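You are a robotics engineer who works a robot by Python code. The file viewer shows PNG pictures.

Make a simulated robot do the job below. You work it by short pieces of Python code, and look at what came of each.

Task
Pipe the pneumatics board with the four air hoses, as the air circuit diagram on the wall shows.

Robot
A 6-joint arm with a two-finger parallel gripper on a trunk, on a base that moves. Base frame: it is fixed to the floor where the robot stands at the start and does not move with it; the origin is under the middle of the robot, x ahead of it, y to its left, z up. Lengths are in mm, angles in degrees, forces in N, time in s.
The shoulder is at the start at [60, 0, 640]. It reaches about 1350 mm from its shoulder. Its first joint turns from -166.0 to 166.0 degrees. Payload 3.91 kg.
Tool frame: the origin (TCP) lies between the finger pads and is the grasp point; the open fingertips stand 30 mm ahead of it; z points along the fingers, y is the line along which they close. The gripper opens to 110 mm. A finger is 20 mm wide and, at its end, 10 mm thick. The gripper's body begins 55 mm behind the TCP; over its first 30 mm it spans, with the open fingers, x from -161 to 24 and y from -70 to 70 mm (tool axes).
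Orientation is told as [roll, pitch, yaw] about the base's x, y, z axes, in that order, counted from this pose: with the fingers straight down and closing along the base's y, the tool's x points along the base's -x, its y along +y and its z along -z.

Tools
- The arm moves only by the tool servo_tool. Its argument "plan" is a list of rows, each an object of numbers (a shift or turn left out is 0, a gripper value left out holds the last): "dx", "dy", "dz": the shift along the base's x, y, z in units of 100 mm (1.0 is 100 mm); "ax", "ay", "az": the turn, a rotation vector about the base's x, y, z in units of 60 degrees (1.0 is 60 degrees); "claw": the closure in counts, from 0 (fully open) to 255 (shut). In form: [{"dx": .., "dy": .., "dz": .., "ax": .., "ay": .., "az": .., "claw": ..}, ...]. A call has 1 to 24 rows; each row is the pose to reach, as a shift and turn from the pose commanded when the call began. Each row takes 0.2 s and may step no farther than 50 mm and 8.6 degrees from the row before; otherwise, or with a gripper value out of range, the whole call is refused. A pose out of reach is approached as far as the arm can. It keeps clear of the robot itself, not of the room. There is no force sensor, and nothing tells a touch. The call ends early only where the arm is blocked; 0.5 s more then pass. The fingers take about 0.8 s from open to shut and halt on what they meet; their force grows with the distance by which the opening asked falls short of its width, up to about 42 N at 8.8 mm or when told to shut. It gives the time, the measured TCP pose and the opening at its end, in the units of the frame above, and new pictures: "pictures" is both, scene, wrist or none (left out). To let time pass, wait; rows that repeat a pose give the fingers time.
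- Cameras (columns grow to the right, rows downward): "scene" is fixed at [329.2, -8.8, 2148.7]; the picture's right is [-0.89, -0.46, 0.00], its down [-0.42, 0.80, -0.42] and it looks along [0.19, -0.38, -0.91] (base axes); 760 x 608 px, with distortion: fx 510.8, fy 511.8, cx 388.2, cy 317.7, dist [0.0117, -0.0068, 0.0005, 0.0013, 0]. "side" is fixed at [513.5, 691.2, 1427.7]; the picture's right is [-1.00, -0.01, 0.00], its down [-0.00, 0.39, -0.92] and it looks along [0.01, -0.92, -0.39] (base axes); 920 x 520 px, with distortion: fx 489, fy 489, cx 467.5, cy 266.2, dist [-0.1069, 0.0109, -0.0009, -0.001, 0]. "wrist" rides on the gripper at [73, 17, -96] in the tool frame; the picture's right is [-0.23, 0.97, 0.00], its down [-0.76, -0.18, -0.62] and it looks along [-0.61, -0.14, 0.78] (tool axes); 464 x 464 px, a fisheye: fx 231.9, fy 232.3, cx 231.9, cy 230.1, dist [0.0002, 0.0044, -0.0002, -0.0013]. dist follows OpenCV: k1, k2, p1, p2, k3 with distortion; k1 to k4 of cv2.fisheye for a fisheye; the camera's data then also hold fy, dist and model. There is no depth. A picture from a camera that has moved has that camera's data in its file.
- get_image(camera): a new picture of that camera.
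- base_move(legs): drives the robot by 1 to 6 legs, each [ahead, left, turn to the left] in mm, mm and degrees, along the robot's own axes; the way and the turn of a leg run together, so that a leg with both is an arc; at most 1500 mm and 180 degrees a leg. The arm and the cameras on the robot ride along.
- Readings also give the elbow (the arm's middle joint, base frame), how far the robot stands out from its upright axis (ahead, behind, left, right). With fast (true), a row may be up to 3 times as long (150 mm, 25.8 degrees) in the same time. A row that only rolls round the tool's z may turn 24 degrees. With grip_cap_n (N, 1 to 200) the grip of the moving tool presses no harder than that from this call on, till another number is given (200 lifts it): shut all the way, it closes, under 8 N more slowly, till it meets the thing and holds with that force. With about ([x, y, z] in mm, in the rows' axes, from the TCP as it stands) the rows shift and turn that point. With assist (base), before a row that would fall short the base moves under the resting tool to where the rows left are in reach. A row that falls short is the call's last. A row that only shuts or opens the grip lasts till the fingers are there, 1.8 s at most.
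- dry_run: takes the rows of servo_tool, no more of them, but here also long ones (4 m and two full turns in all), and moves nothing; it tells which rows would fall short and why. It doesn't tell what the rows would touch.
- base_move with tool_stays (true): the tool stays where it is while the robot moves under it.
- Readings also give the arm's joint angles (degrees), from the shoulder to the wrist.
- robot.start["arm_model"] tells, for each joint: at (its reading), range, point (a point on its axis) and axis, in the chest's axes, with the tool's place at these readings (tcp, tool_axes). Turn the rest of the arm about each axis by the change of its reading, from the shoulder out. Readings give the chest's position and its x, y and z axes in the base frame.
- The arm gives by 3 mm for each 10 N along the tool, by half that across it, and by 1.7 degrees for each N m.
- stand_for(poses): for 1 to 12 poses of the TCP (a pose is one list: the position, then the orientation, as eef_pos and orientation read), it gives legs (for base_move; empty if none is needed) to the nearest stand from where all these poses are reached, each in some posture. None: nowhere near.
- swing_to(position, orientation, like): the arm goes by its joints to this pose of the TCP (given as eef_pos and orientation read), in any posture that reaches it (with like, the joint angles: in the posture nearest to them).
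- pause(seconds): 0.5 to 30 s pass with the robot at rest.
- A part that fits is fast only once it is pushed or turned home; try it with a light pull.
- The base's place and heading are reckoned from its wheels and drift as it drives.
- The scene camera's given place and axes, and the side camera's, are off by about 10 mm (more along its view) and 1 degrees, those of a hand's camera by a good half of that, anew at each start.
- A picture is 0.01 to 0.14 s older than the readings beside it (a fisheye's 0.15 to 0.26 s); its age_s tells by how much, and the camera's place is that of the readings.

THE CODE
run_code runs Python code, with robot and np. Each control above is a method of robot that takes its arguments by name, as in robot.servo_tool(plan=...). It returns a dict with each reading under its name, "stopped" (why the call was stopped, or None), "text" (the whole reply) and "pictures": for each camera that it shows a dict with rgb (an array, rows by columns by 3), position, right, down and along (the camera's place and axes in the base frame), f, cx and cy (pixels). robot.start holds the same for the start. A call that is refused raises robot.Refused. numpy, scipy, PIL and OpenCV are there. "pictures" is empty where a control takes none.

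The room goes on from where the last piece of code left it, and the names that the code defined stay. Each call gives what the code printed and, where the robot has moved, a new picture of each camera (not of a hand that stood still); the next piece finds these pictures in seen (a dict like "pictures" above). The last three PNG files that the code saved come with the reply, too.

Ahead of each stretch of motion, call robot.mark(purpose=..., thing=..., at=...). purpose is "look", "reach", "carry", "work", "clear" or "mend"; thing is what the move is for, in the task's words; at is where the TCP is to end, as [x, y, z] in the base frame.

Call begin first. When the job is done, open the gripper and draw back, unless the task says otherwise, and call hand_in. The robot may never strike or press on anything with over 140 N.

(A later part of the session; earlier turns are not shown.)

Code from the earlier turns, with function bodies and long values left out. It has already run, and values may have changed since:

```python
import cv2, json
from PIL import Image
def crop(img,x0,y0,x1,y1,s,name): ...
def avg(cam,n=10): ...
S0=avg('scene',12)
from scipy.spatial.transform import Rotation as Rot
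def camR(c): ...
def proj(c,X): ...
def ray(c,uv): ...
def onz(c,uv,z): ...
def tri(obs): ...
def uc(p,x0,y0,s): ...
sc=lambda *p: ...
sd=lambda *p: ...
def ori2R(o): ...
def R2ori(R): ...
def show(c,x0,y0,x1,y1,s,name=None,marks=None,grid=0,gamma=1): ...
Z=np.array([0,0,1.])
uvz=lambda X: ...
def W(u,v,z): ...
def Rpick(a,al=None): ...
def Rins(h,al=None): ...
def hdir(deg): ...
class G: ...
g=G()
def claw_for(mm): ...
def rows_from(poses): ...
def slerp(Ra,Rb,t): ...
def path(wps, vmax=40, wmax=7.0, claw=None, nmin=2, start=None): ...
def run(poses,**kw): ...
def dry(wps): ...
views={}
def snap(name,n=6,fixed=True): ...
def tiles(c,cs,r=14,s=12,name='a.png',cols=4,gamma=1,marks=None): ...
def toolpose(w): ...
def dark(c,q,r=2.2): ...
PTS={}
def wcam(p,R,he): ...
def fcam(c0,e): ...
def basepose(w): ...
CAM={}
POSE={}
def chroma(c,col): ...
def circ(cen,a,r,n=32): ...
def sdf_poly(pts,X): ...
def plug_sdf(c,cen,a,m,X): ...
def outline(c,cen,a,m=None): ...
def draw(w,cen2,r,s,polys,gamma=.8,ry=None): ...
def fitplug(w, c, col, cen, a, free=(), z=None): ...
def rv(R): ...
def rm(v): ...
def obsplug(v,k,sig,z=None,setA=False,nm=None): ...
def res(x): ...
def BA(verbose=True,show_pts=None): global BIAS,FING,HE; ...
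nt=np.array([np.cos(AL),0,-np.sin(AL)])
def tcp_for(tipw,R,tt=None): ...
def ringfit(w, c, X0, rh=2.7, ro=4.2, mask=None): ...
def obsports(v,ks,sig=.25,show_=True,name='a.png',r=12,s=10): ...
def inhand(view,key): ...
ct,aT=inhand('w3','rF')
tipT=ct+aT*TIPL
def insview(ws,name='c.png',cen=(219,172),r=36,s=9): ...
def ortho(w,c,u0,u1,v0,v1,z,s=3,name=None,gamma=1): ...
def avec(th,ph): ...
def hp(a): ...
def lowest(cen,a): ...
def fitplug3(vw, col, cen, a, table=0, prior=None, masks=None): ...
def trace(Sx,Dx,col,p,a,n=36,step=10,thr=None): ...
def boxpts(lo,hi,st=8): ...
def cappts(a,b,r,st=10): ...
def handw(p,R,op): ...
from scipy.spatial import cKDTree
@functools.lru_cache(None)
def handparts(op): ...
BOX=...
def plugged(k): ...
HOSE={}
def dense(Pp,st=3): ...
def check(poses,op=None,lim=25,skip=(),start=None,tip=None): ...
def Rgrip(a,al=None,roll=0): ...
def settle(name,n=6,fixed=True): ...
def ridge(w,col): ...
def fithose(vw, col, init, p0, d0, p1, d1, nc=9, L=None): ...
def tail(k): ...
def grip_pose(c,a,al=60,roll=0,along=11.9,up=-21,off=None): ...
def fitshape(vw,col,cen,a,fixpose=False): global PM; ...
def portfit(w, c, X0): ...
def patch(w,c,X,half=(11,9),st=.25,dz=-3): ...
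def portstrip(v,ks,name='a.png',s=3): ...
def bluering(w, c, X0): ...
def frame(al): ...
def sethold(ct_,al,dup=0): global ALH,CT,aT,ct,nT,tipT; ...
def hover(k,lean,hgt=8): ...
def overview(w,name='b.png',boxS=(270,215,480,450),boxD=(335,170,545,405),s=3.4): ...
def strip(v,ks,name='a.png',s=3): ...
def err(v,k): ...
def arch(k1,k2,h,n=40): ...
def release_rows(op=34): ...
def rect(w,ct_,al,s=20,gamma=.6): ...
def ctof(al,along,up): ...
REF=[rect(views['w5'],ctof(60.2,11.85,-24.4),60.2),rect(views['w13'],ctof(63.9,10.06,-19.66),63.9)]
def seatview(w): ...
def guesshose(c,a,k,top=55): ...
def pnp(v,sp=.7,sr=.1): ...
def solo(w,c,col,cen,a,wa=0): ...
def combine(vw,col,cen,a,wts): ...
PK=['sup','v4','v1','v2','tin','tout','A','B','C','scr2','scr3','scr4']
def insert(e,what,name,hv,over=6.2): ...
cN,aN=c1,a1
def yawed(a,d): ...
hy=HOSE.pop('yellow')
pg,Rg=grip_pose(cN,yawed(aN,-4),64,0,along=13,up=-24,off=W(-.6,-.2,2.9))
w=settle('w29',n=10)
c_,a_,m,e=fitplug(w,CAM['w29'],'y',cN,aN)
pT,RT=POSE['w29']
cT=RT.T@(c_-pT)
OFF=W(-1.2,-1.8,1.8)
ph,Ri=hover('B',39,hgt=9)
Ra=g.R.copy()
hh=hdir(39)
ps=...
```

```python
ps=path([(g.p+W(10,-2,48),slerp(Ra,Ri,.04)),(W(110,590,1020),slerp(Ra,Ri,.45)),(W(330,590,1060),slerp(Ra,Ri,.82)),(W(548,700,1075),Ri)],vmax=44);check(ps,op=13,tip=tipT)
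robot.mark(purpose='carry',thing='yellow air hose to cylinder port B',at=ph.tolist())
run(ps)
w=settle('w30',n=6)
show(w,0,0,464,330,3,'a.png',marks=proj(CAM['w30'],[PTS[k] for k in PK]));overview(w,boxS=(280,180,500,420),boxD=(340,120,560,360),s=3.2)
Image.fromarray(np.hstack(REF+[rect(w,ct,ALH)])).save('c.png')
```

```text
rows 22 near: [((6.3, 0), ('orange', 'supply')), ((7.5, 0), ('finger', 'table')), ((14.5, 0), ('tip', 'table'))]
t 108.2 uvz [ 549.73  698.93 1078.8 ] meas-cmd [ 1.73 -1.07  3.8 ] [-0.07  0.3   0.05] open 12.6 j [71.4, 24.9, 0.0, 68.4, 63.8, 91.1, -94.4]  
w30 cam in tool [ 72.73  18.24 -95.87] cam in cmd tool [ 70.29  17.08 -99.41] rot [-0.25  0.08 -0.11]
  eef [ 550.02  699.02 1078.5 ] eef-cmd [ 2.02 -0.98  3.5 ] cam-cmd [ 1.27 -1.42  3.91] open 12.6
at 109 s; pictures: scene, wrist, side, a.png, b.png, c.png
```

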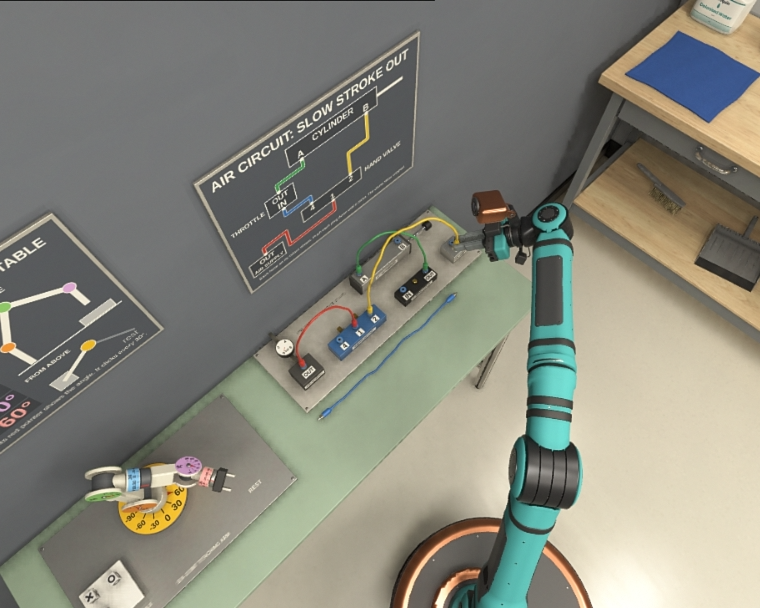

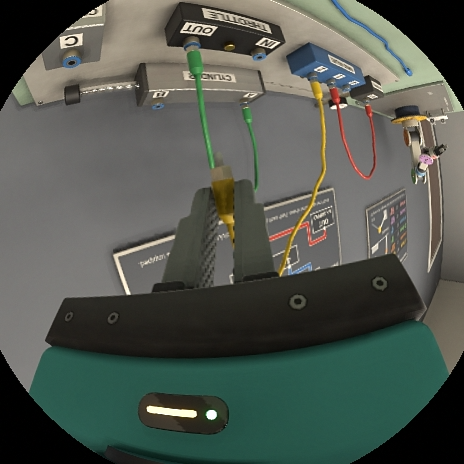

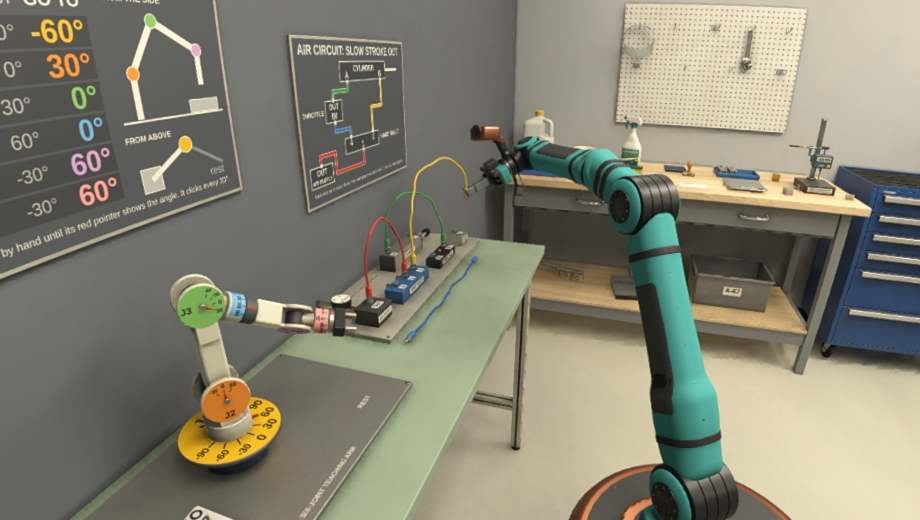

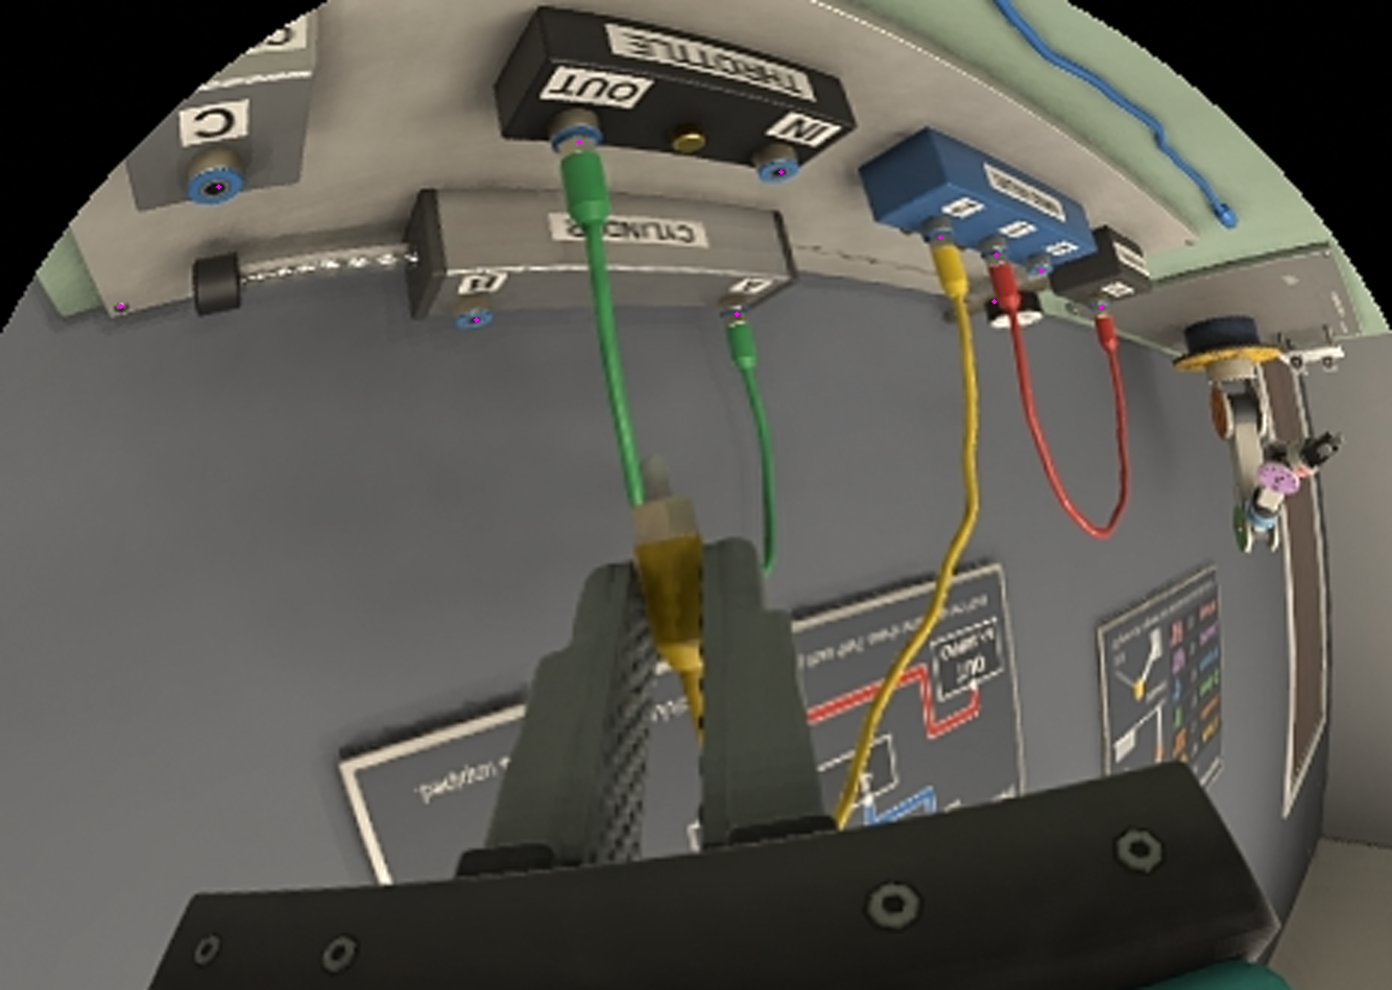

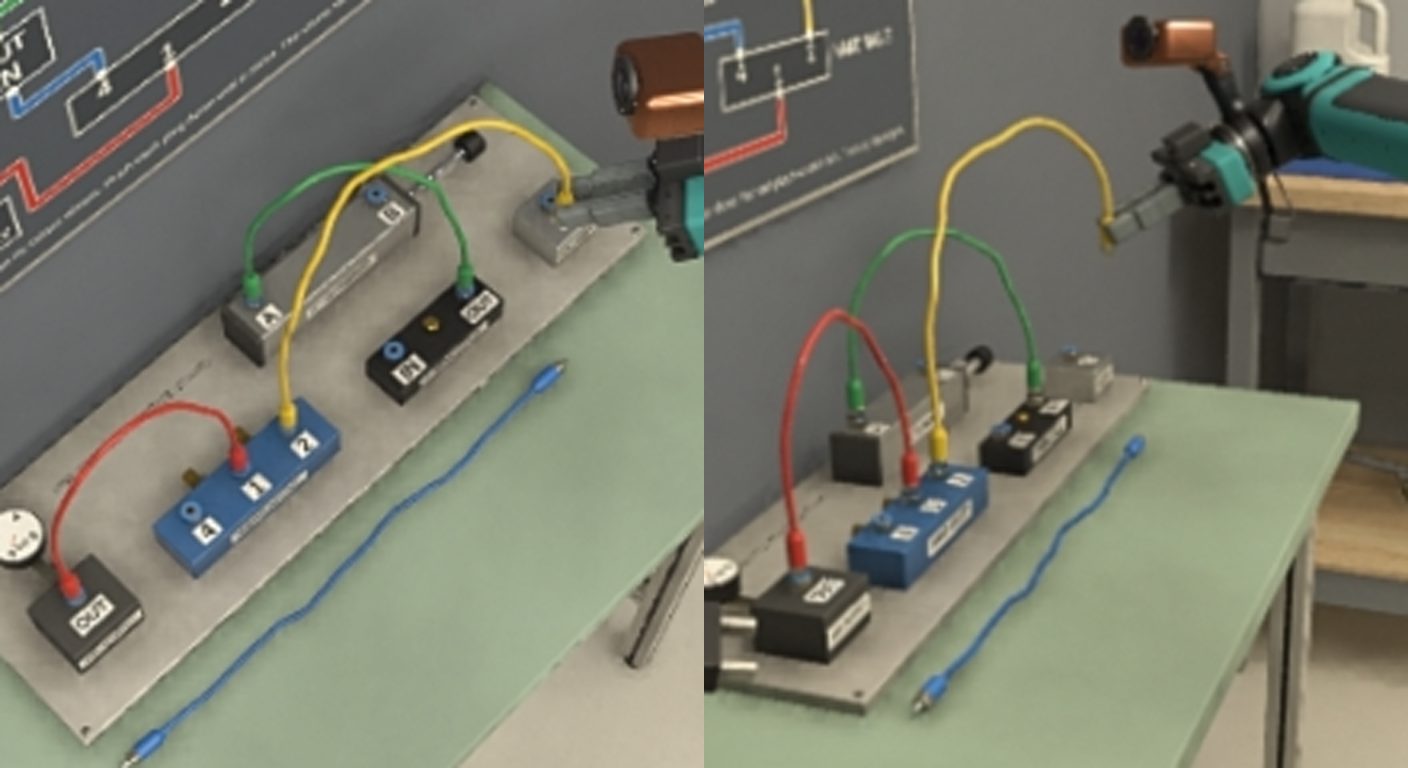

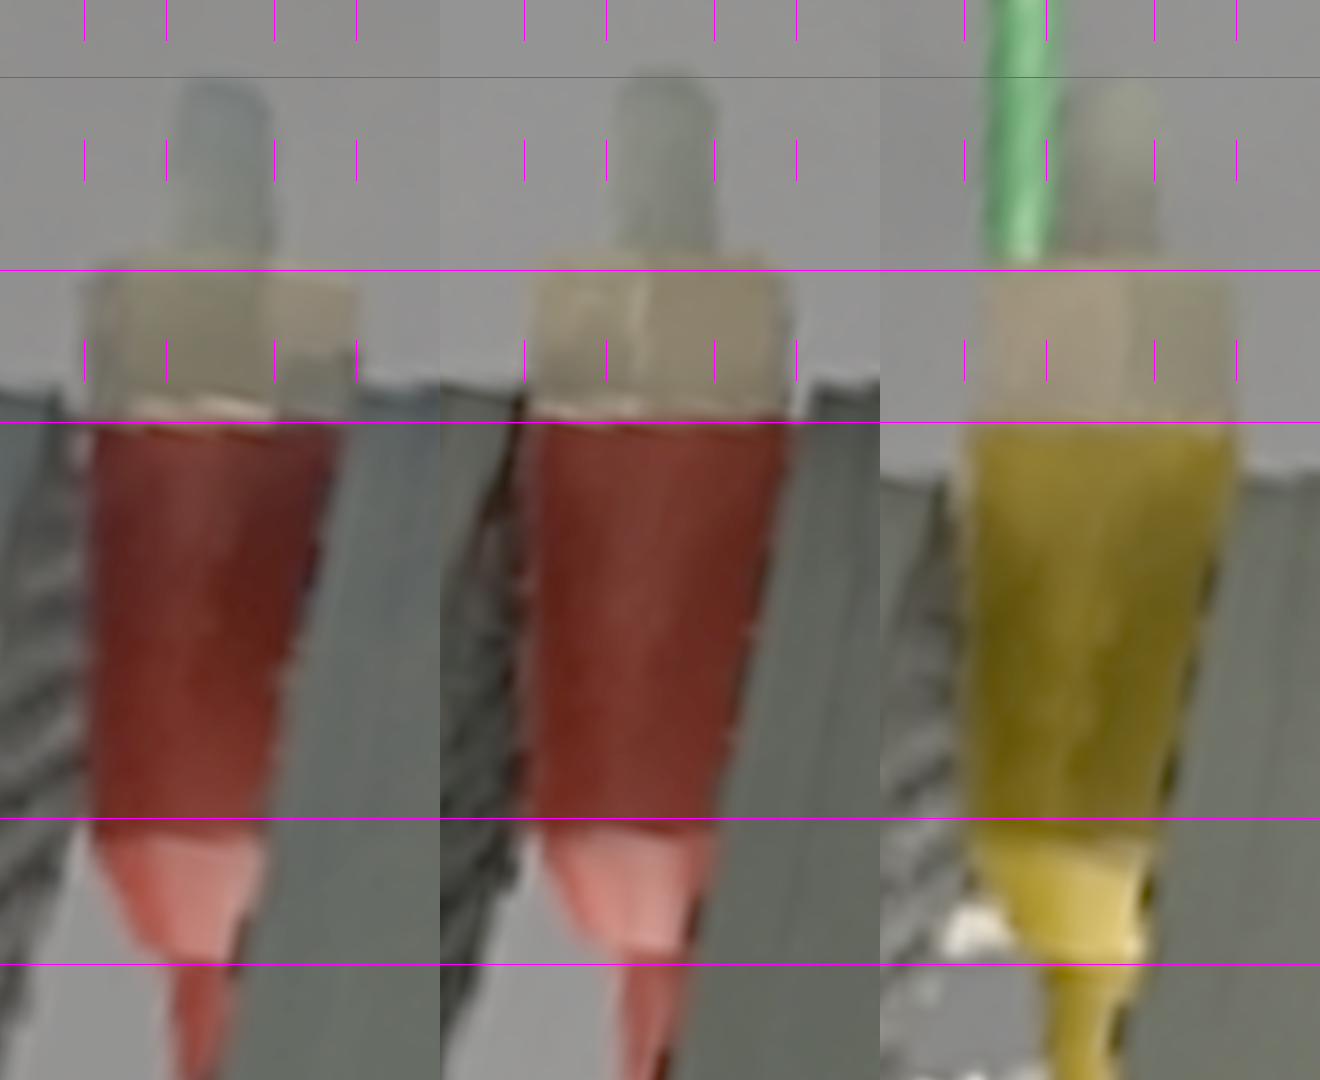

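```python
obsports('w30',['C','tin','B'],sig=.3,show_=False);pnp('w30')
D4=avg('side',20);S4=avg('scene',12);p,R=POSE['w30']
def sideview(v,Dx,cands,name='b.png',cam='D',r=12,ry=24,s=18):
    p,R=POSE[v];q=proj(CAM[cam],p+R@ct)[0];T=[draw(Dx,q,r,s,[],gamma=.7,ry=ry)]
    for al,c_ in cands:
        cw=p+R@c_;aw=R@frame(al)[0];ln=proj(CAM[cam],[cw-aw*t for t in np.linspace(17,60,8)])
        fing=cv2.convexHull(proj(CAM[cam],p+np.array([[x,16.3,z] for x in(-10,10) for z in(10,30)])@R.T).astype(np.float32))[:,0]
        T.append(draw(Dx,q,r,s,outline(CAM[cam],cw,aw)+[ln,fing],gamma=.7,ry=ry))
    Image.fromarray(np.hstack(T)).save(name)
c59=ct+nT*.7
sideview('w30',D4,[(64,ct),(58.5,c59)])
views['w30']['rgb']=avg('wrist',16)['rgb']
Image.fromarray(np.hstack([REF[0],rect(views['w30'],ct,64),rect(views['w30'],c59,58.5)])).save('c.png')
Image.fromarray(np.hstack([rect(views['w3'],ctof(60.2,11.85,-24.4),60.2),rect(views['w29'],cT,64)])).save('a.png')
```

```text
w30 C d [1.11 0.7 ] px [-1.18  0.66]
w30 tin d [0.54 0.69] px [-0.69  0.19]
w30 B d [0.76 0.08] px [-0.53  0.07]
pnp [-0.77 -0.2  -0.27] [ 0.04 -0.02  0.01] [ 0.19 -0.09  0.03 -0.13 -0.11  0.19]
at 109 s; pictures: b.png, c.png, a.png
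```

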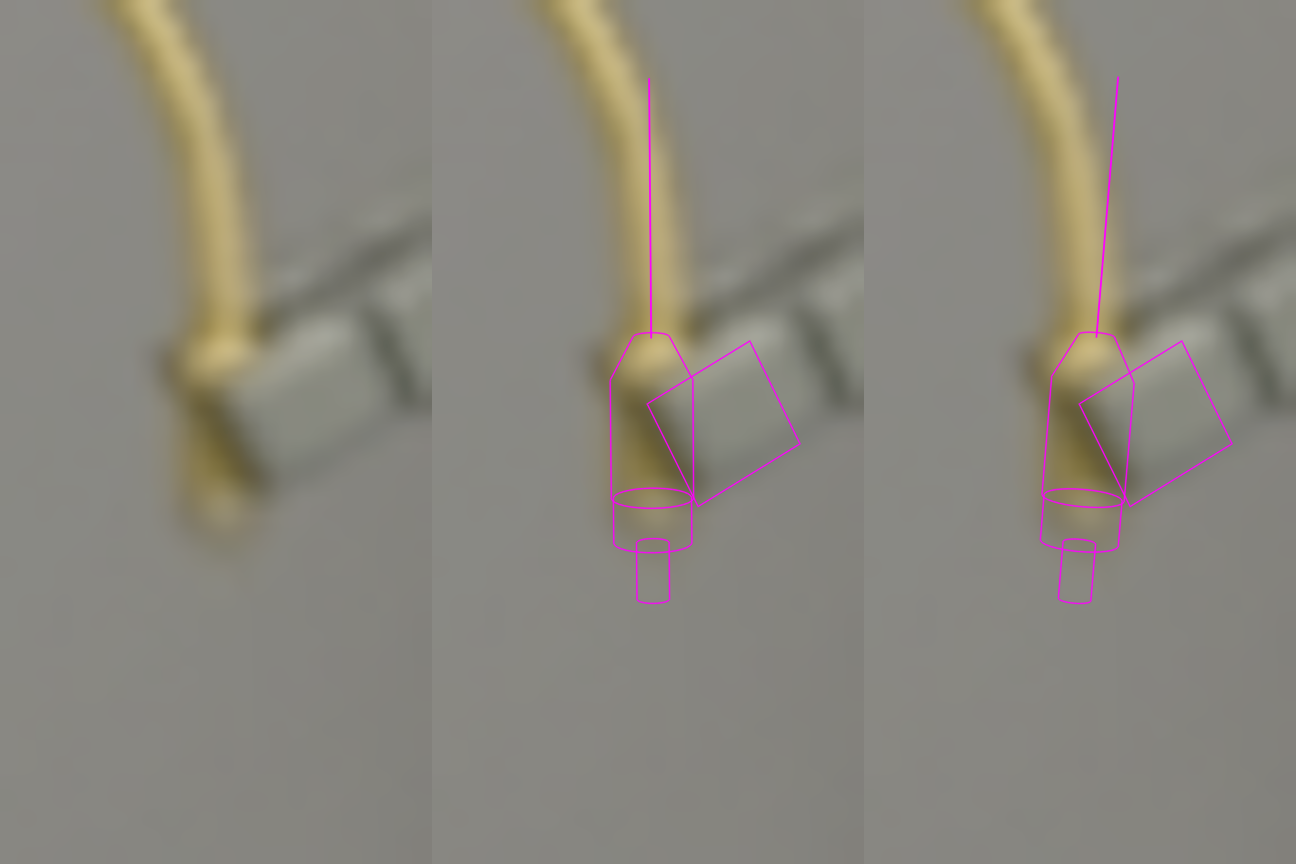

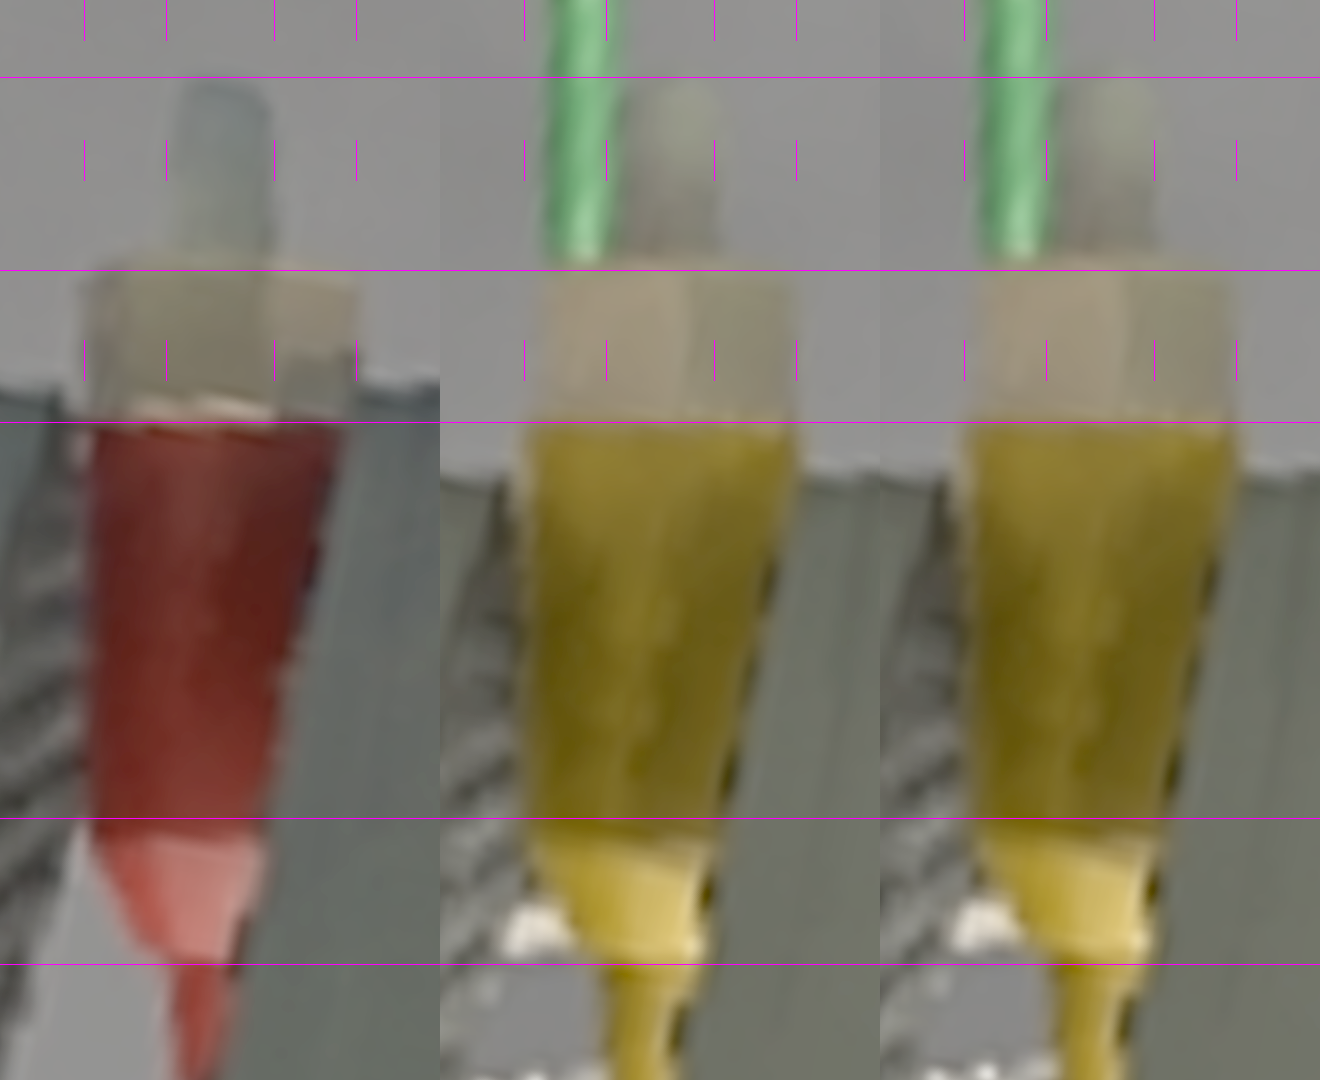

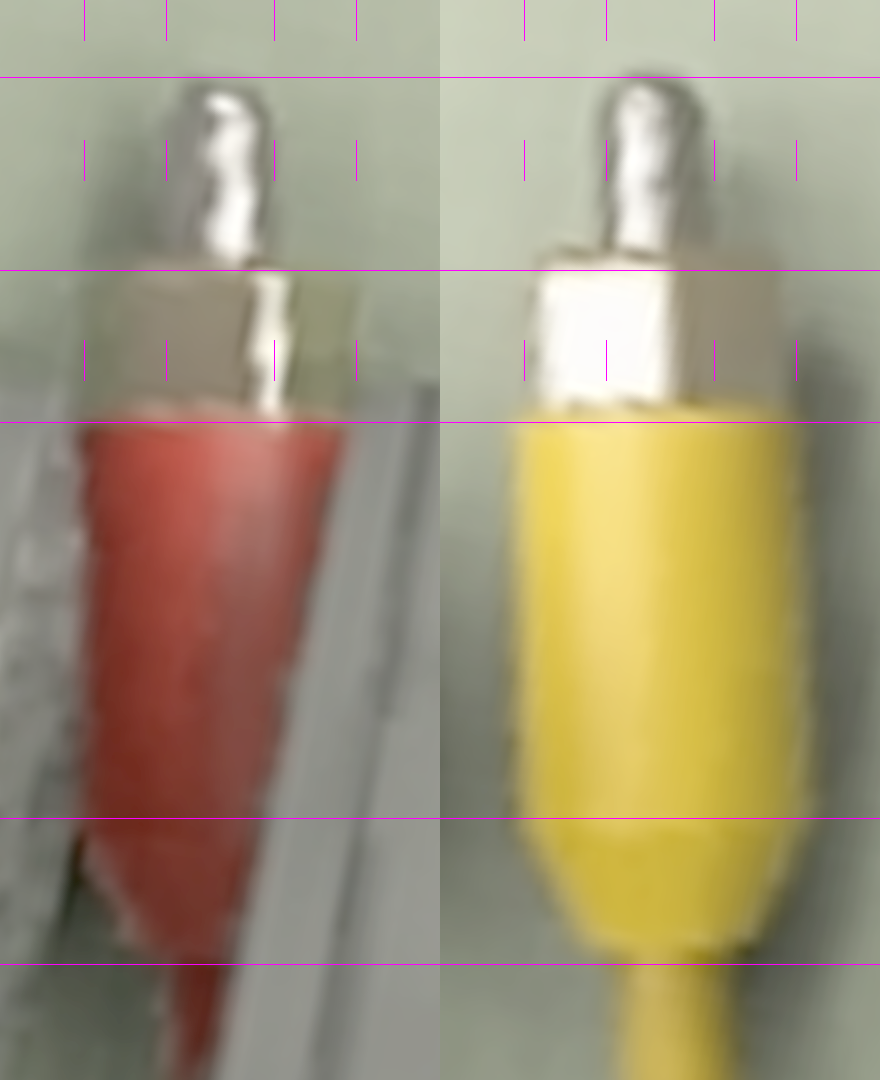

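```python
sethold(ctof(63.3,14.7,-24.5),63.3);OFF=W(0,-1.6,2.6)
HOSE['green']=fithose([(S4,CAM['S']),(D4,CAM['D']),(views['w30'],CAM['w30']),(views['w27'],CAM['w27'])],'g',arch('A','tout',132),tail('A'),Z,tail('tout'),Z,L=355)
for p_ in dense(HOSE['green'],20)[-7:]: print(uvz(p_),end=' ')
ph,Ri=hover('B',39.5,hgt=8);hh=hdir(39.5)
ps=path([(W(572,795,1055),Ri),(ph-hh*18+Z*32,Ri),(ph,Ri)],vmax=34);check(ps,op=13,tip=tipT);check([(ph-19*Z,Ri)],op=28,start=(ph,Ri))
```

```text
hold: along 14.7 up -24.5 alpha 63.3
g length 361.0 top [ 411.6   859.44 1084.5 ]
[ 479.02  817.67 1054.7 ] [ 488.1   808.62 1039.61] [ 491.56  803.26 1020.7 ] [ 494.56  795.94 1002.34] [497.56 789.48 983.65] [498.86 783.32 964.68] [498.94 780.11 945.  ] rows 8 near: [((8.1, 7), ('body', 'green')), ((8.5, 7), ('tip', 'p_B')), ((17.6, 7), ('tip', 'cyl'))]
rows 1 near: [((8.7, 0), ('body', 'green')), ((9.4, 0), ('finger', 'p_B')), ((11.2, 0), ('cam', 'clamp')), ((13.4, 0), ('cam', 'p_C')), ((18.0, 0), ('finger', 'cyl')), ((19.2, 0), ('body', 'plug_tout')), ((23.6, 0), ('finger', 'wall'))]
at 109 s; pictures: none, as the robot has not moved
```

```python
run(ps)
w=settle('w31',n=12)
show(w,0,0,464,330,3,'c.png',marks=proj(CAM['w31'],[PTS[k] for k in PK]));overview(w,boxS=(280,160,500,400),boxD=(340,120,560,360),s=3.2)
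pk=strip('w31',['B','A','tin','v2'],s=3)
```

```text
t 110.9 uvz [519.17 876.43 976.9 ] meas-cmd [-1.54 -0.89  1.03] [ 0.16 -0.04 -0.07] open 12.6 j [61.5, 36.2, 0.0, 60.3, 64.1, 81.3, -93.2]  
w31 cam in tool [ 73.76  16.35 -98.1 ] cam in cmd tool [ 72.69  18.34 -97.85] rot [0.03 0.01 0.01]
  eef [518.89 876.66 976.9 ] eef-cmd [-1.82 -0.66  1.03] cam-cmd [-0.11 -2.11  1.37] open 12.6
at 112 s; pictures: scene, wrist, side, c.png, b.png, a.png
```

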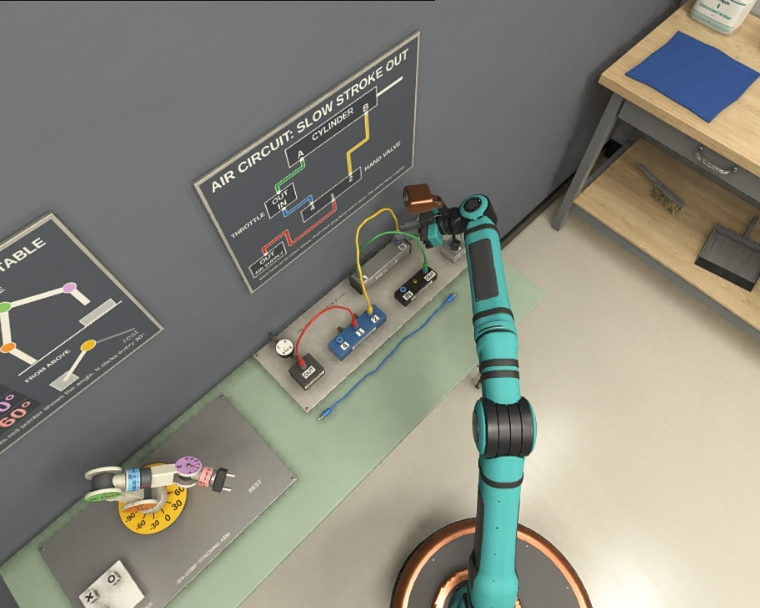

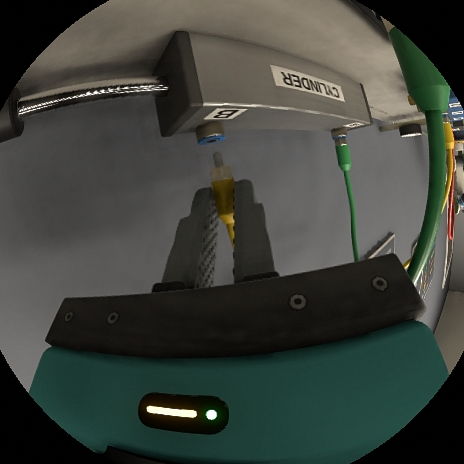

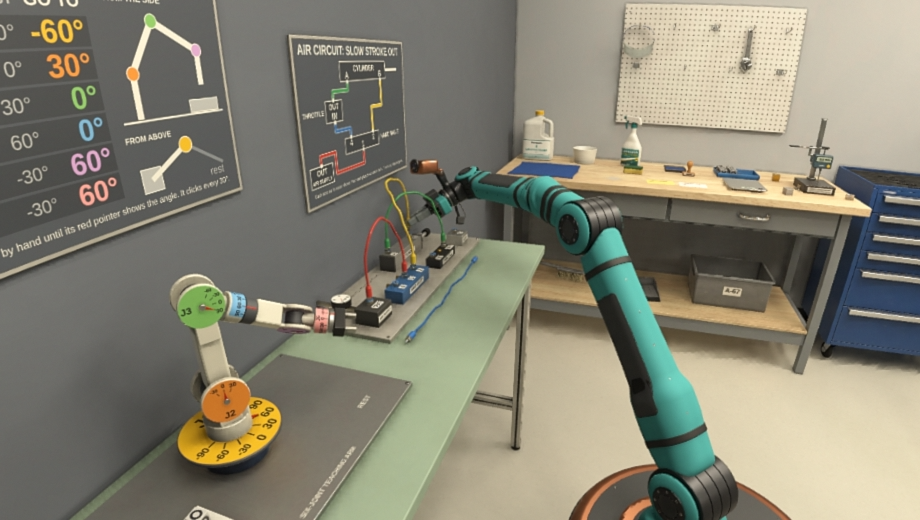

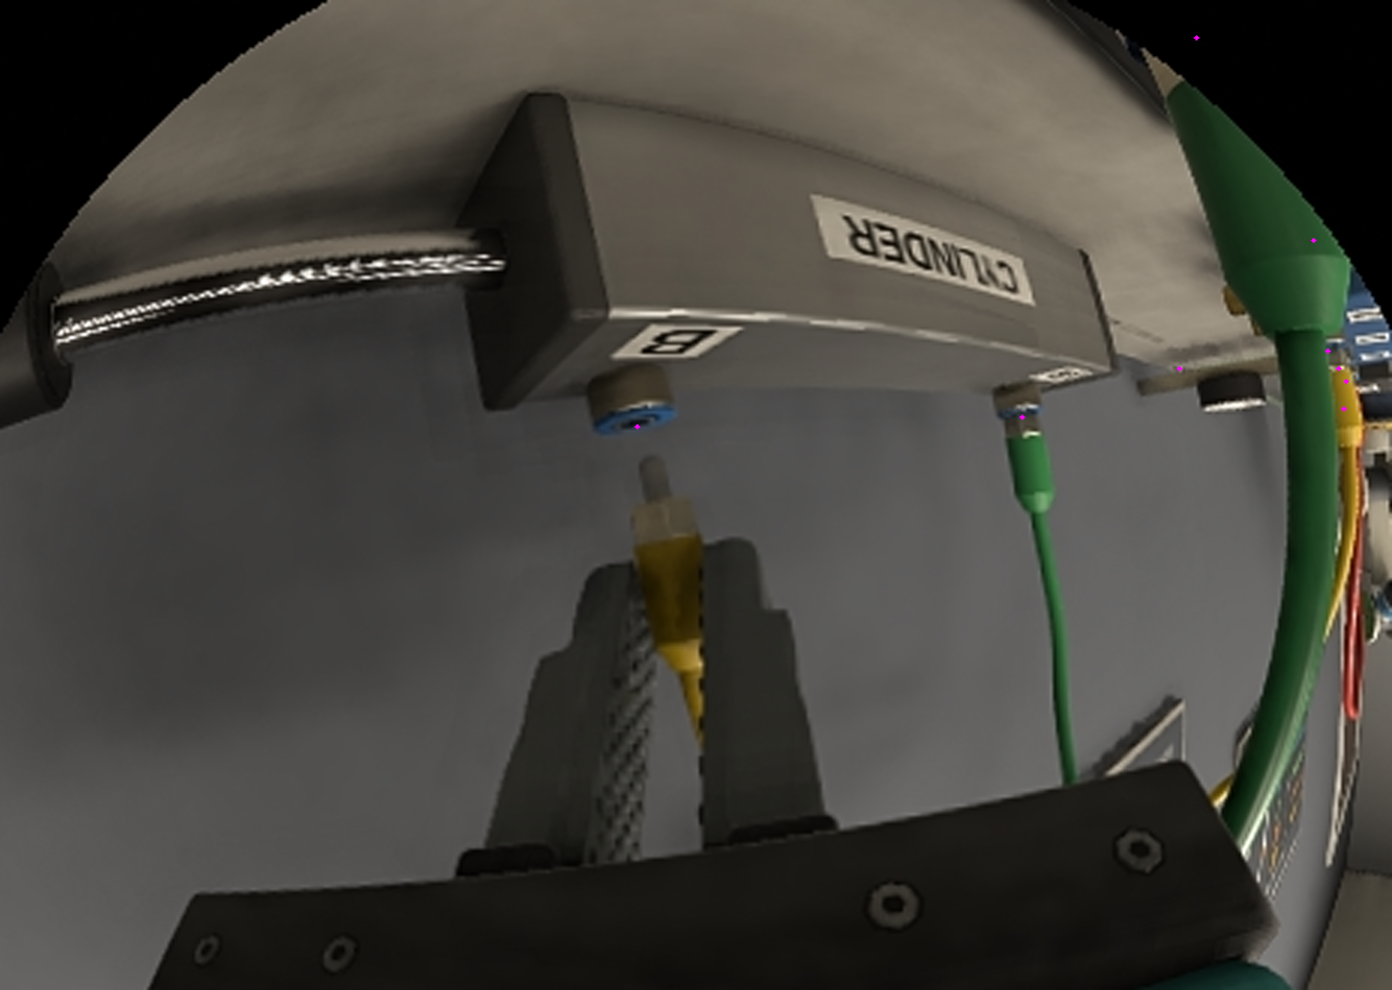

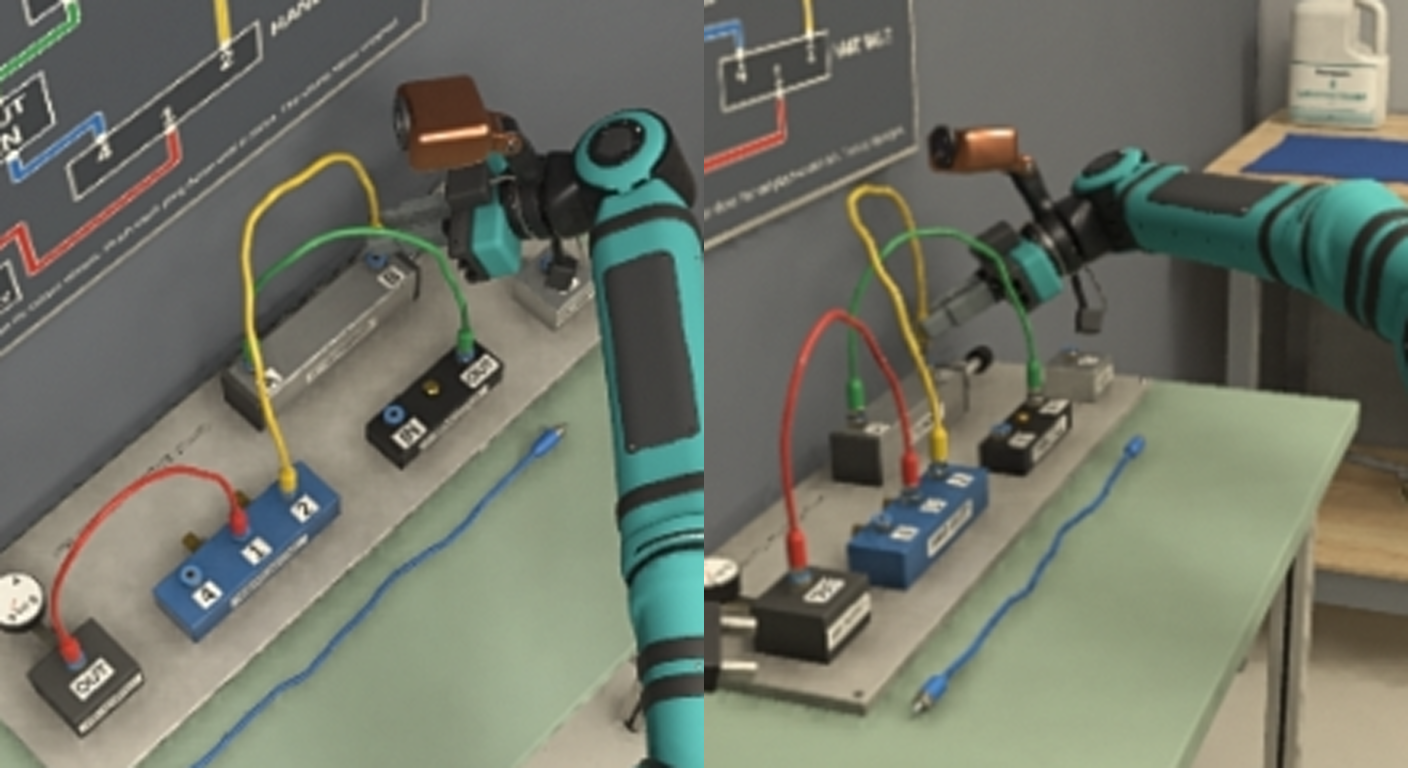

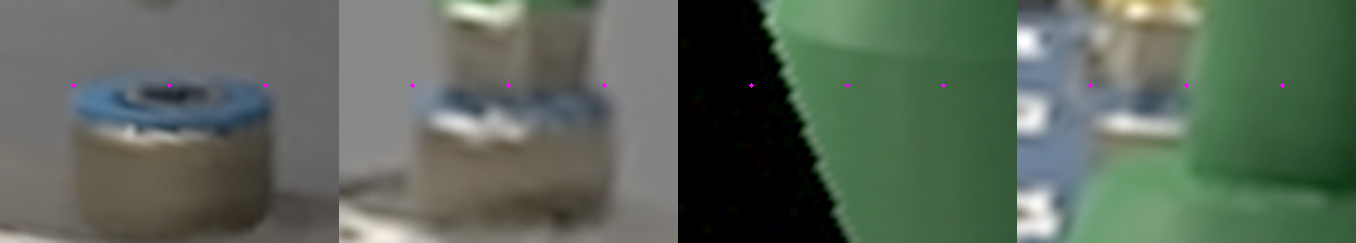

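```python
pk('B',171,94,.25);pk('A',514,96,.35)
PTS['tout_tail']=PTS['tout']+Z*34.6
print(proj(CAM['w31'],PTS['tout_tail'])[0]*3+1)
pnp('w31');e=err('w31','B');print(proj(CAM['w31'],PTS['tout_tail'])[0]*3+1)
Image.fromarray(draw(views['w31'],(425,85),45,9,outline(CAM['w31'],PTS['tout']+Z*17.5,-Z),gamma=.6)).save('a.png')
Image.fromarray(np.hstack(REF+[rect(views['w31'],ct,ALH)])).save('c.png')
```

```text
B 0.12 -0.71
A 0.46 -0.88
[1312.81  339.61]
pnp [ 0.   -0.23  0.73] [ 0.02 -0.01  0.03] [-0.03  0.03  0.18  0.06]
tip-port uvz [-1.65  0.5   7.25] in hand: depth 1.45 side 0.96 axis [-0.  0. -1.] true-cmd [-1.56 -1.11  1.81] port px res [-0.03  0.03]
[1308.82  332.6 ]
at 112 s; pictures: a.png, c.png
```

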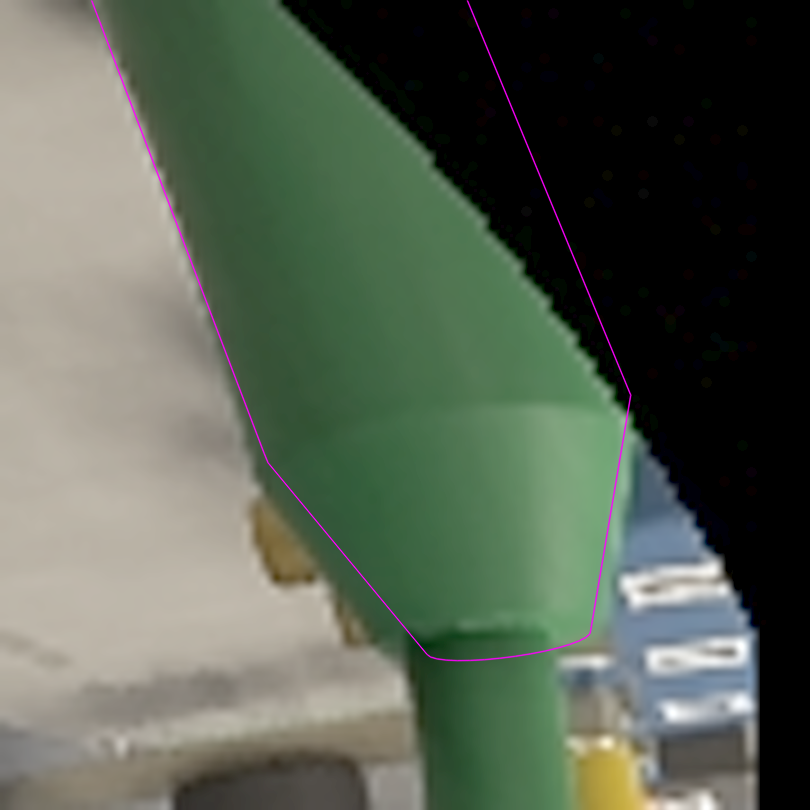

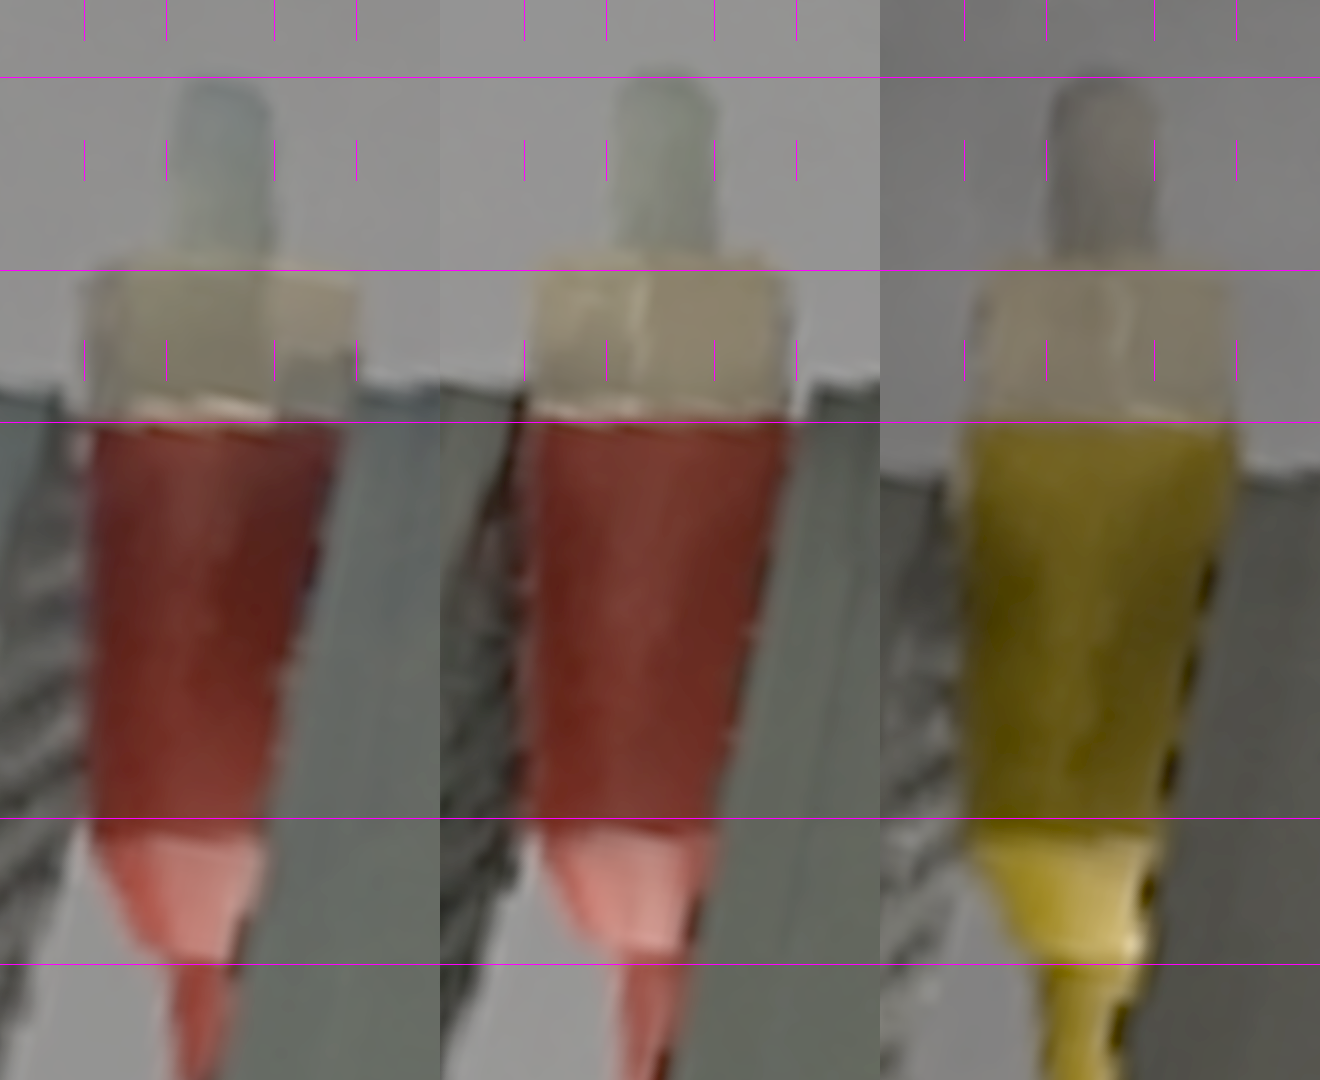

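```python
import inspect
print(e, uvz(g.p), g.claw)
print(BOX)
```

```text
[0.97 1.43 7.25] [520.71 877.32 975.87] 255
{'table': ([-900, 500, 800], [705, 945, 860]), 'wall': ([-900, 940, 0], [1500, 1100, 2000]), 'board': ([0, 720, 860], [681, 938, 868]), 'supply': ([34, 763, 860], [105, 822, 912.5]), 'gauge': ([45, 856, 860], [93, 904, 912]), 'valve': ([156, 755, 860], [324, 805, 907]), 'throttle': ([392, 748, 860], [517, 793, 901]), 'clamp': ([587, 750, 860], [642, 803, 909.5]), 'cyl': ([335, 862, 860], [525, 910, 919]), 'rod': ([525, 875, 860], [632, 899, 908]), 'plate': ([-800, 612, 860], [-122, 930, 868]), 'teach': ([-600, 630, 990], [-200, 760, 1130]), 'p_sup': ([np.float64(61.27942984316512), np.float64(793.9466640028857), 860], [np.float64(77.27942984316512), np.float64(809.9466640028857), np.float64(921.2714207102559)]), 'p_v4': ([np.float64(176.92783315966733), np.float64(783.5145592246371), 860], [np.float64(192.92783315966733), np.float64(799.5145592246371), np.float64(916.3181351102597)]), 'p_v1': ([np.float64(232.136283155359), np.float64(783.5350739902059), 860], [np.float64(248.136283155359), np.float64(799.5350739902059), np.float64(916.3343427448219)]), 'p_v2': ([np.float64(287.325387600896), np.float64(783.5647036680333), 860], [np.float64(303.325387600896), np.float64(799.5647036680333), np.float64(916.3767462227279)]), 'p_tin': ([np.float64(403.4905715999782), np.float64(773.0658594702934), 860], [np.float64(419.4905715999782), np.float64(789.0658594702934), np.float64(909.604270081888)]), 'p_tout': ([np.float64(491.89801750547554), np.float64(773.0756568992684), 860], [np.float64(507.89801750547554), np.float64(789.0756568992684), np.float64(909.4499509876517)]), 'p_A': ([np.float64(347.6348157548026), np.float64(888.3510552503369), 860], [np.float64(363.6348157548026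), np.float64(904.3510552503369), np.float64(928.1063829764746)]), 'p_B': ([np.float64(498.00068188615694), np.float64(888.2251667625183), 860], [np.float64(514.0006818861569), np.float64(904.2251667625183), np.float64(928.0420404459321)]), 'p_C': ([np.float64(607.5570918288186), np.float64(776.7717787643203), 860], [np.float64(623.5570918288186), np.float64(792.7717787643203), np.float64(918.505594403513)]), 'plug_v1': ([np.float64(233.136283155359), np.float64(784.5350739902059), np.float64(916.3343427448219)], [np.float64(247.136283155359), np.float64(798.5350739902059), np.float64(952.3343427448219)]), 'plug_sup': ([np.float64(62.97813091735151), np.float64(793.8304900212452), np.float64(922.2928559136172)], [np.float64(76.9781309173515), np.float64(807.8304900212452), np.float64(958.2928559136172)]), 'plug_tout': ([np.float64(491.91770351718804), np.float64(773.0921455927264), np.float64(910.4516836866181)], [np.float64(505.91770351718804), np.float64(787.0921455927264), np.float64(946.4516836866181)]), 'plug_A': ([np.float64(348.3240097622217), np.float64(888.0714151252355), np.float64(928.6691501070752)], [np.float64(362.3240097622217), np.float64(902.0714151252355), np.float64(964.6691501070752)]), 'plug_v2': ([np.float64(288.1882540103027), np.float64(783.5339311044986), np.float64(917.265424320567)], [np.float64(302.1882540103027), np.float64(797.5339311044986), np.float64(953.265424320567)])}
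at 112 s; pictures: none, as the robot has not moved
```

```python
ok=insert(e,'yellow air hose plug into cylinder port B','w32','w31');print(ok)
overview(views['w32'])
```

```text
t 112.6 uvz [521.73 875.98 967.8 ] meas-cmd [-0.64 -0.84  3.67] [ 0.11 -0.39 -0.03] open 12.7 j [61.6, 36.4, 0.0, 61.0, 64.4, 81.0, -94.2]  
t 113.7 uvz [521.37 875.45 960.1 ] meas-cmd [-0.99 -1.37  7.27] [ 0.26 -0.76  0.17] open 12.6 j [61.7, 36.5, 0.0, 61.9, 65.0, 80.6, -95.2]  
press lag 5.469835814813791
t 114.7 uvz [520.41 876.51 961.2 ] meas-cmd [-1.96 -0.31 -1.13] [0.27 0.43 0.26] open 12.6 j [61.6, 36.6, 0.0, 61.2, 63.8, 81.1, -94.2]  
w32 cam in tool [ 74.36  15.99 -97.24] cam in cmd tool [ 74.17  17.48 -96.44] rot [0.02 0.14 0.03]
  eef [520.41 876.51 961.2 ] eef-cmd [-1.96 -0.31 -1.13] cam-cmd [-0.25 -1.18 -1.42] open 12.6
pull lag -2.930164185186186
True
at 115 s; pictures: scene, wrist, side, c.png, b.png
```

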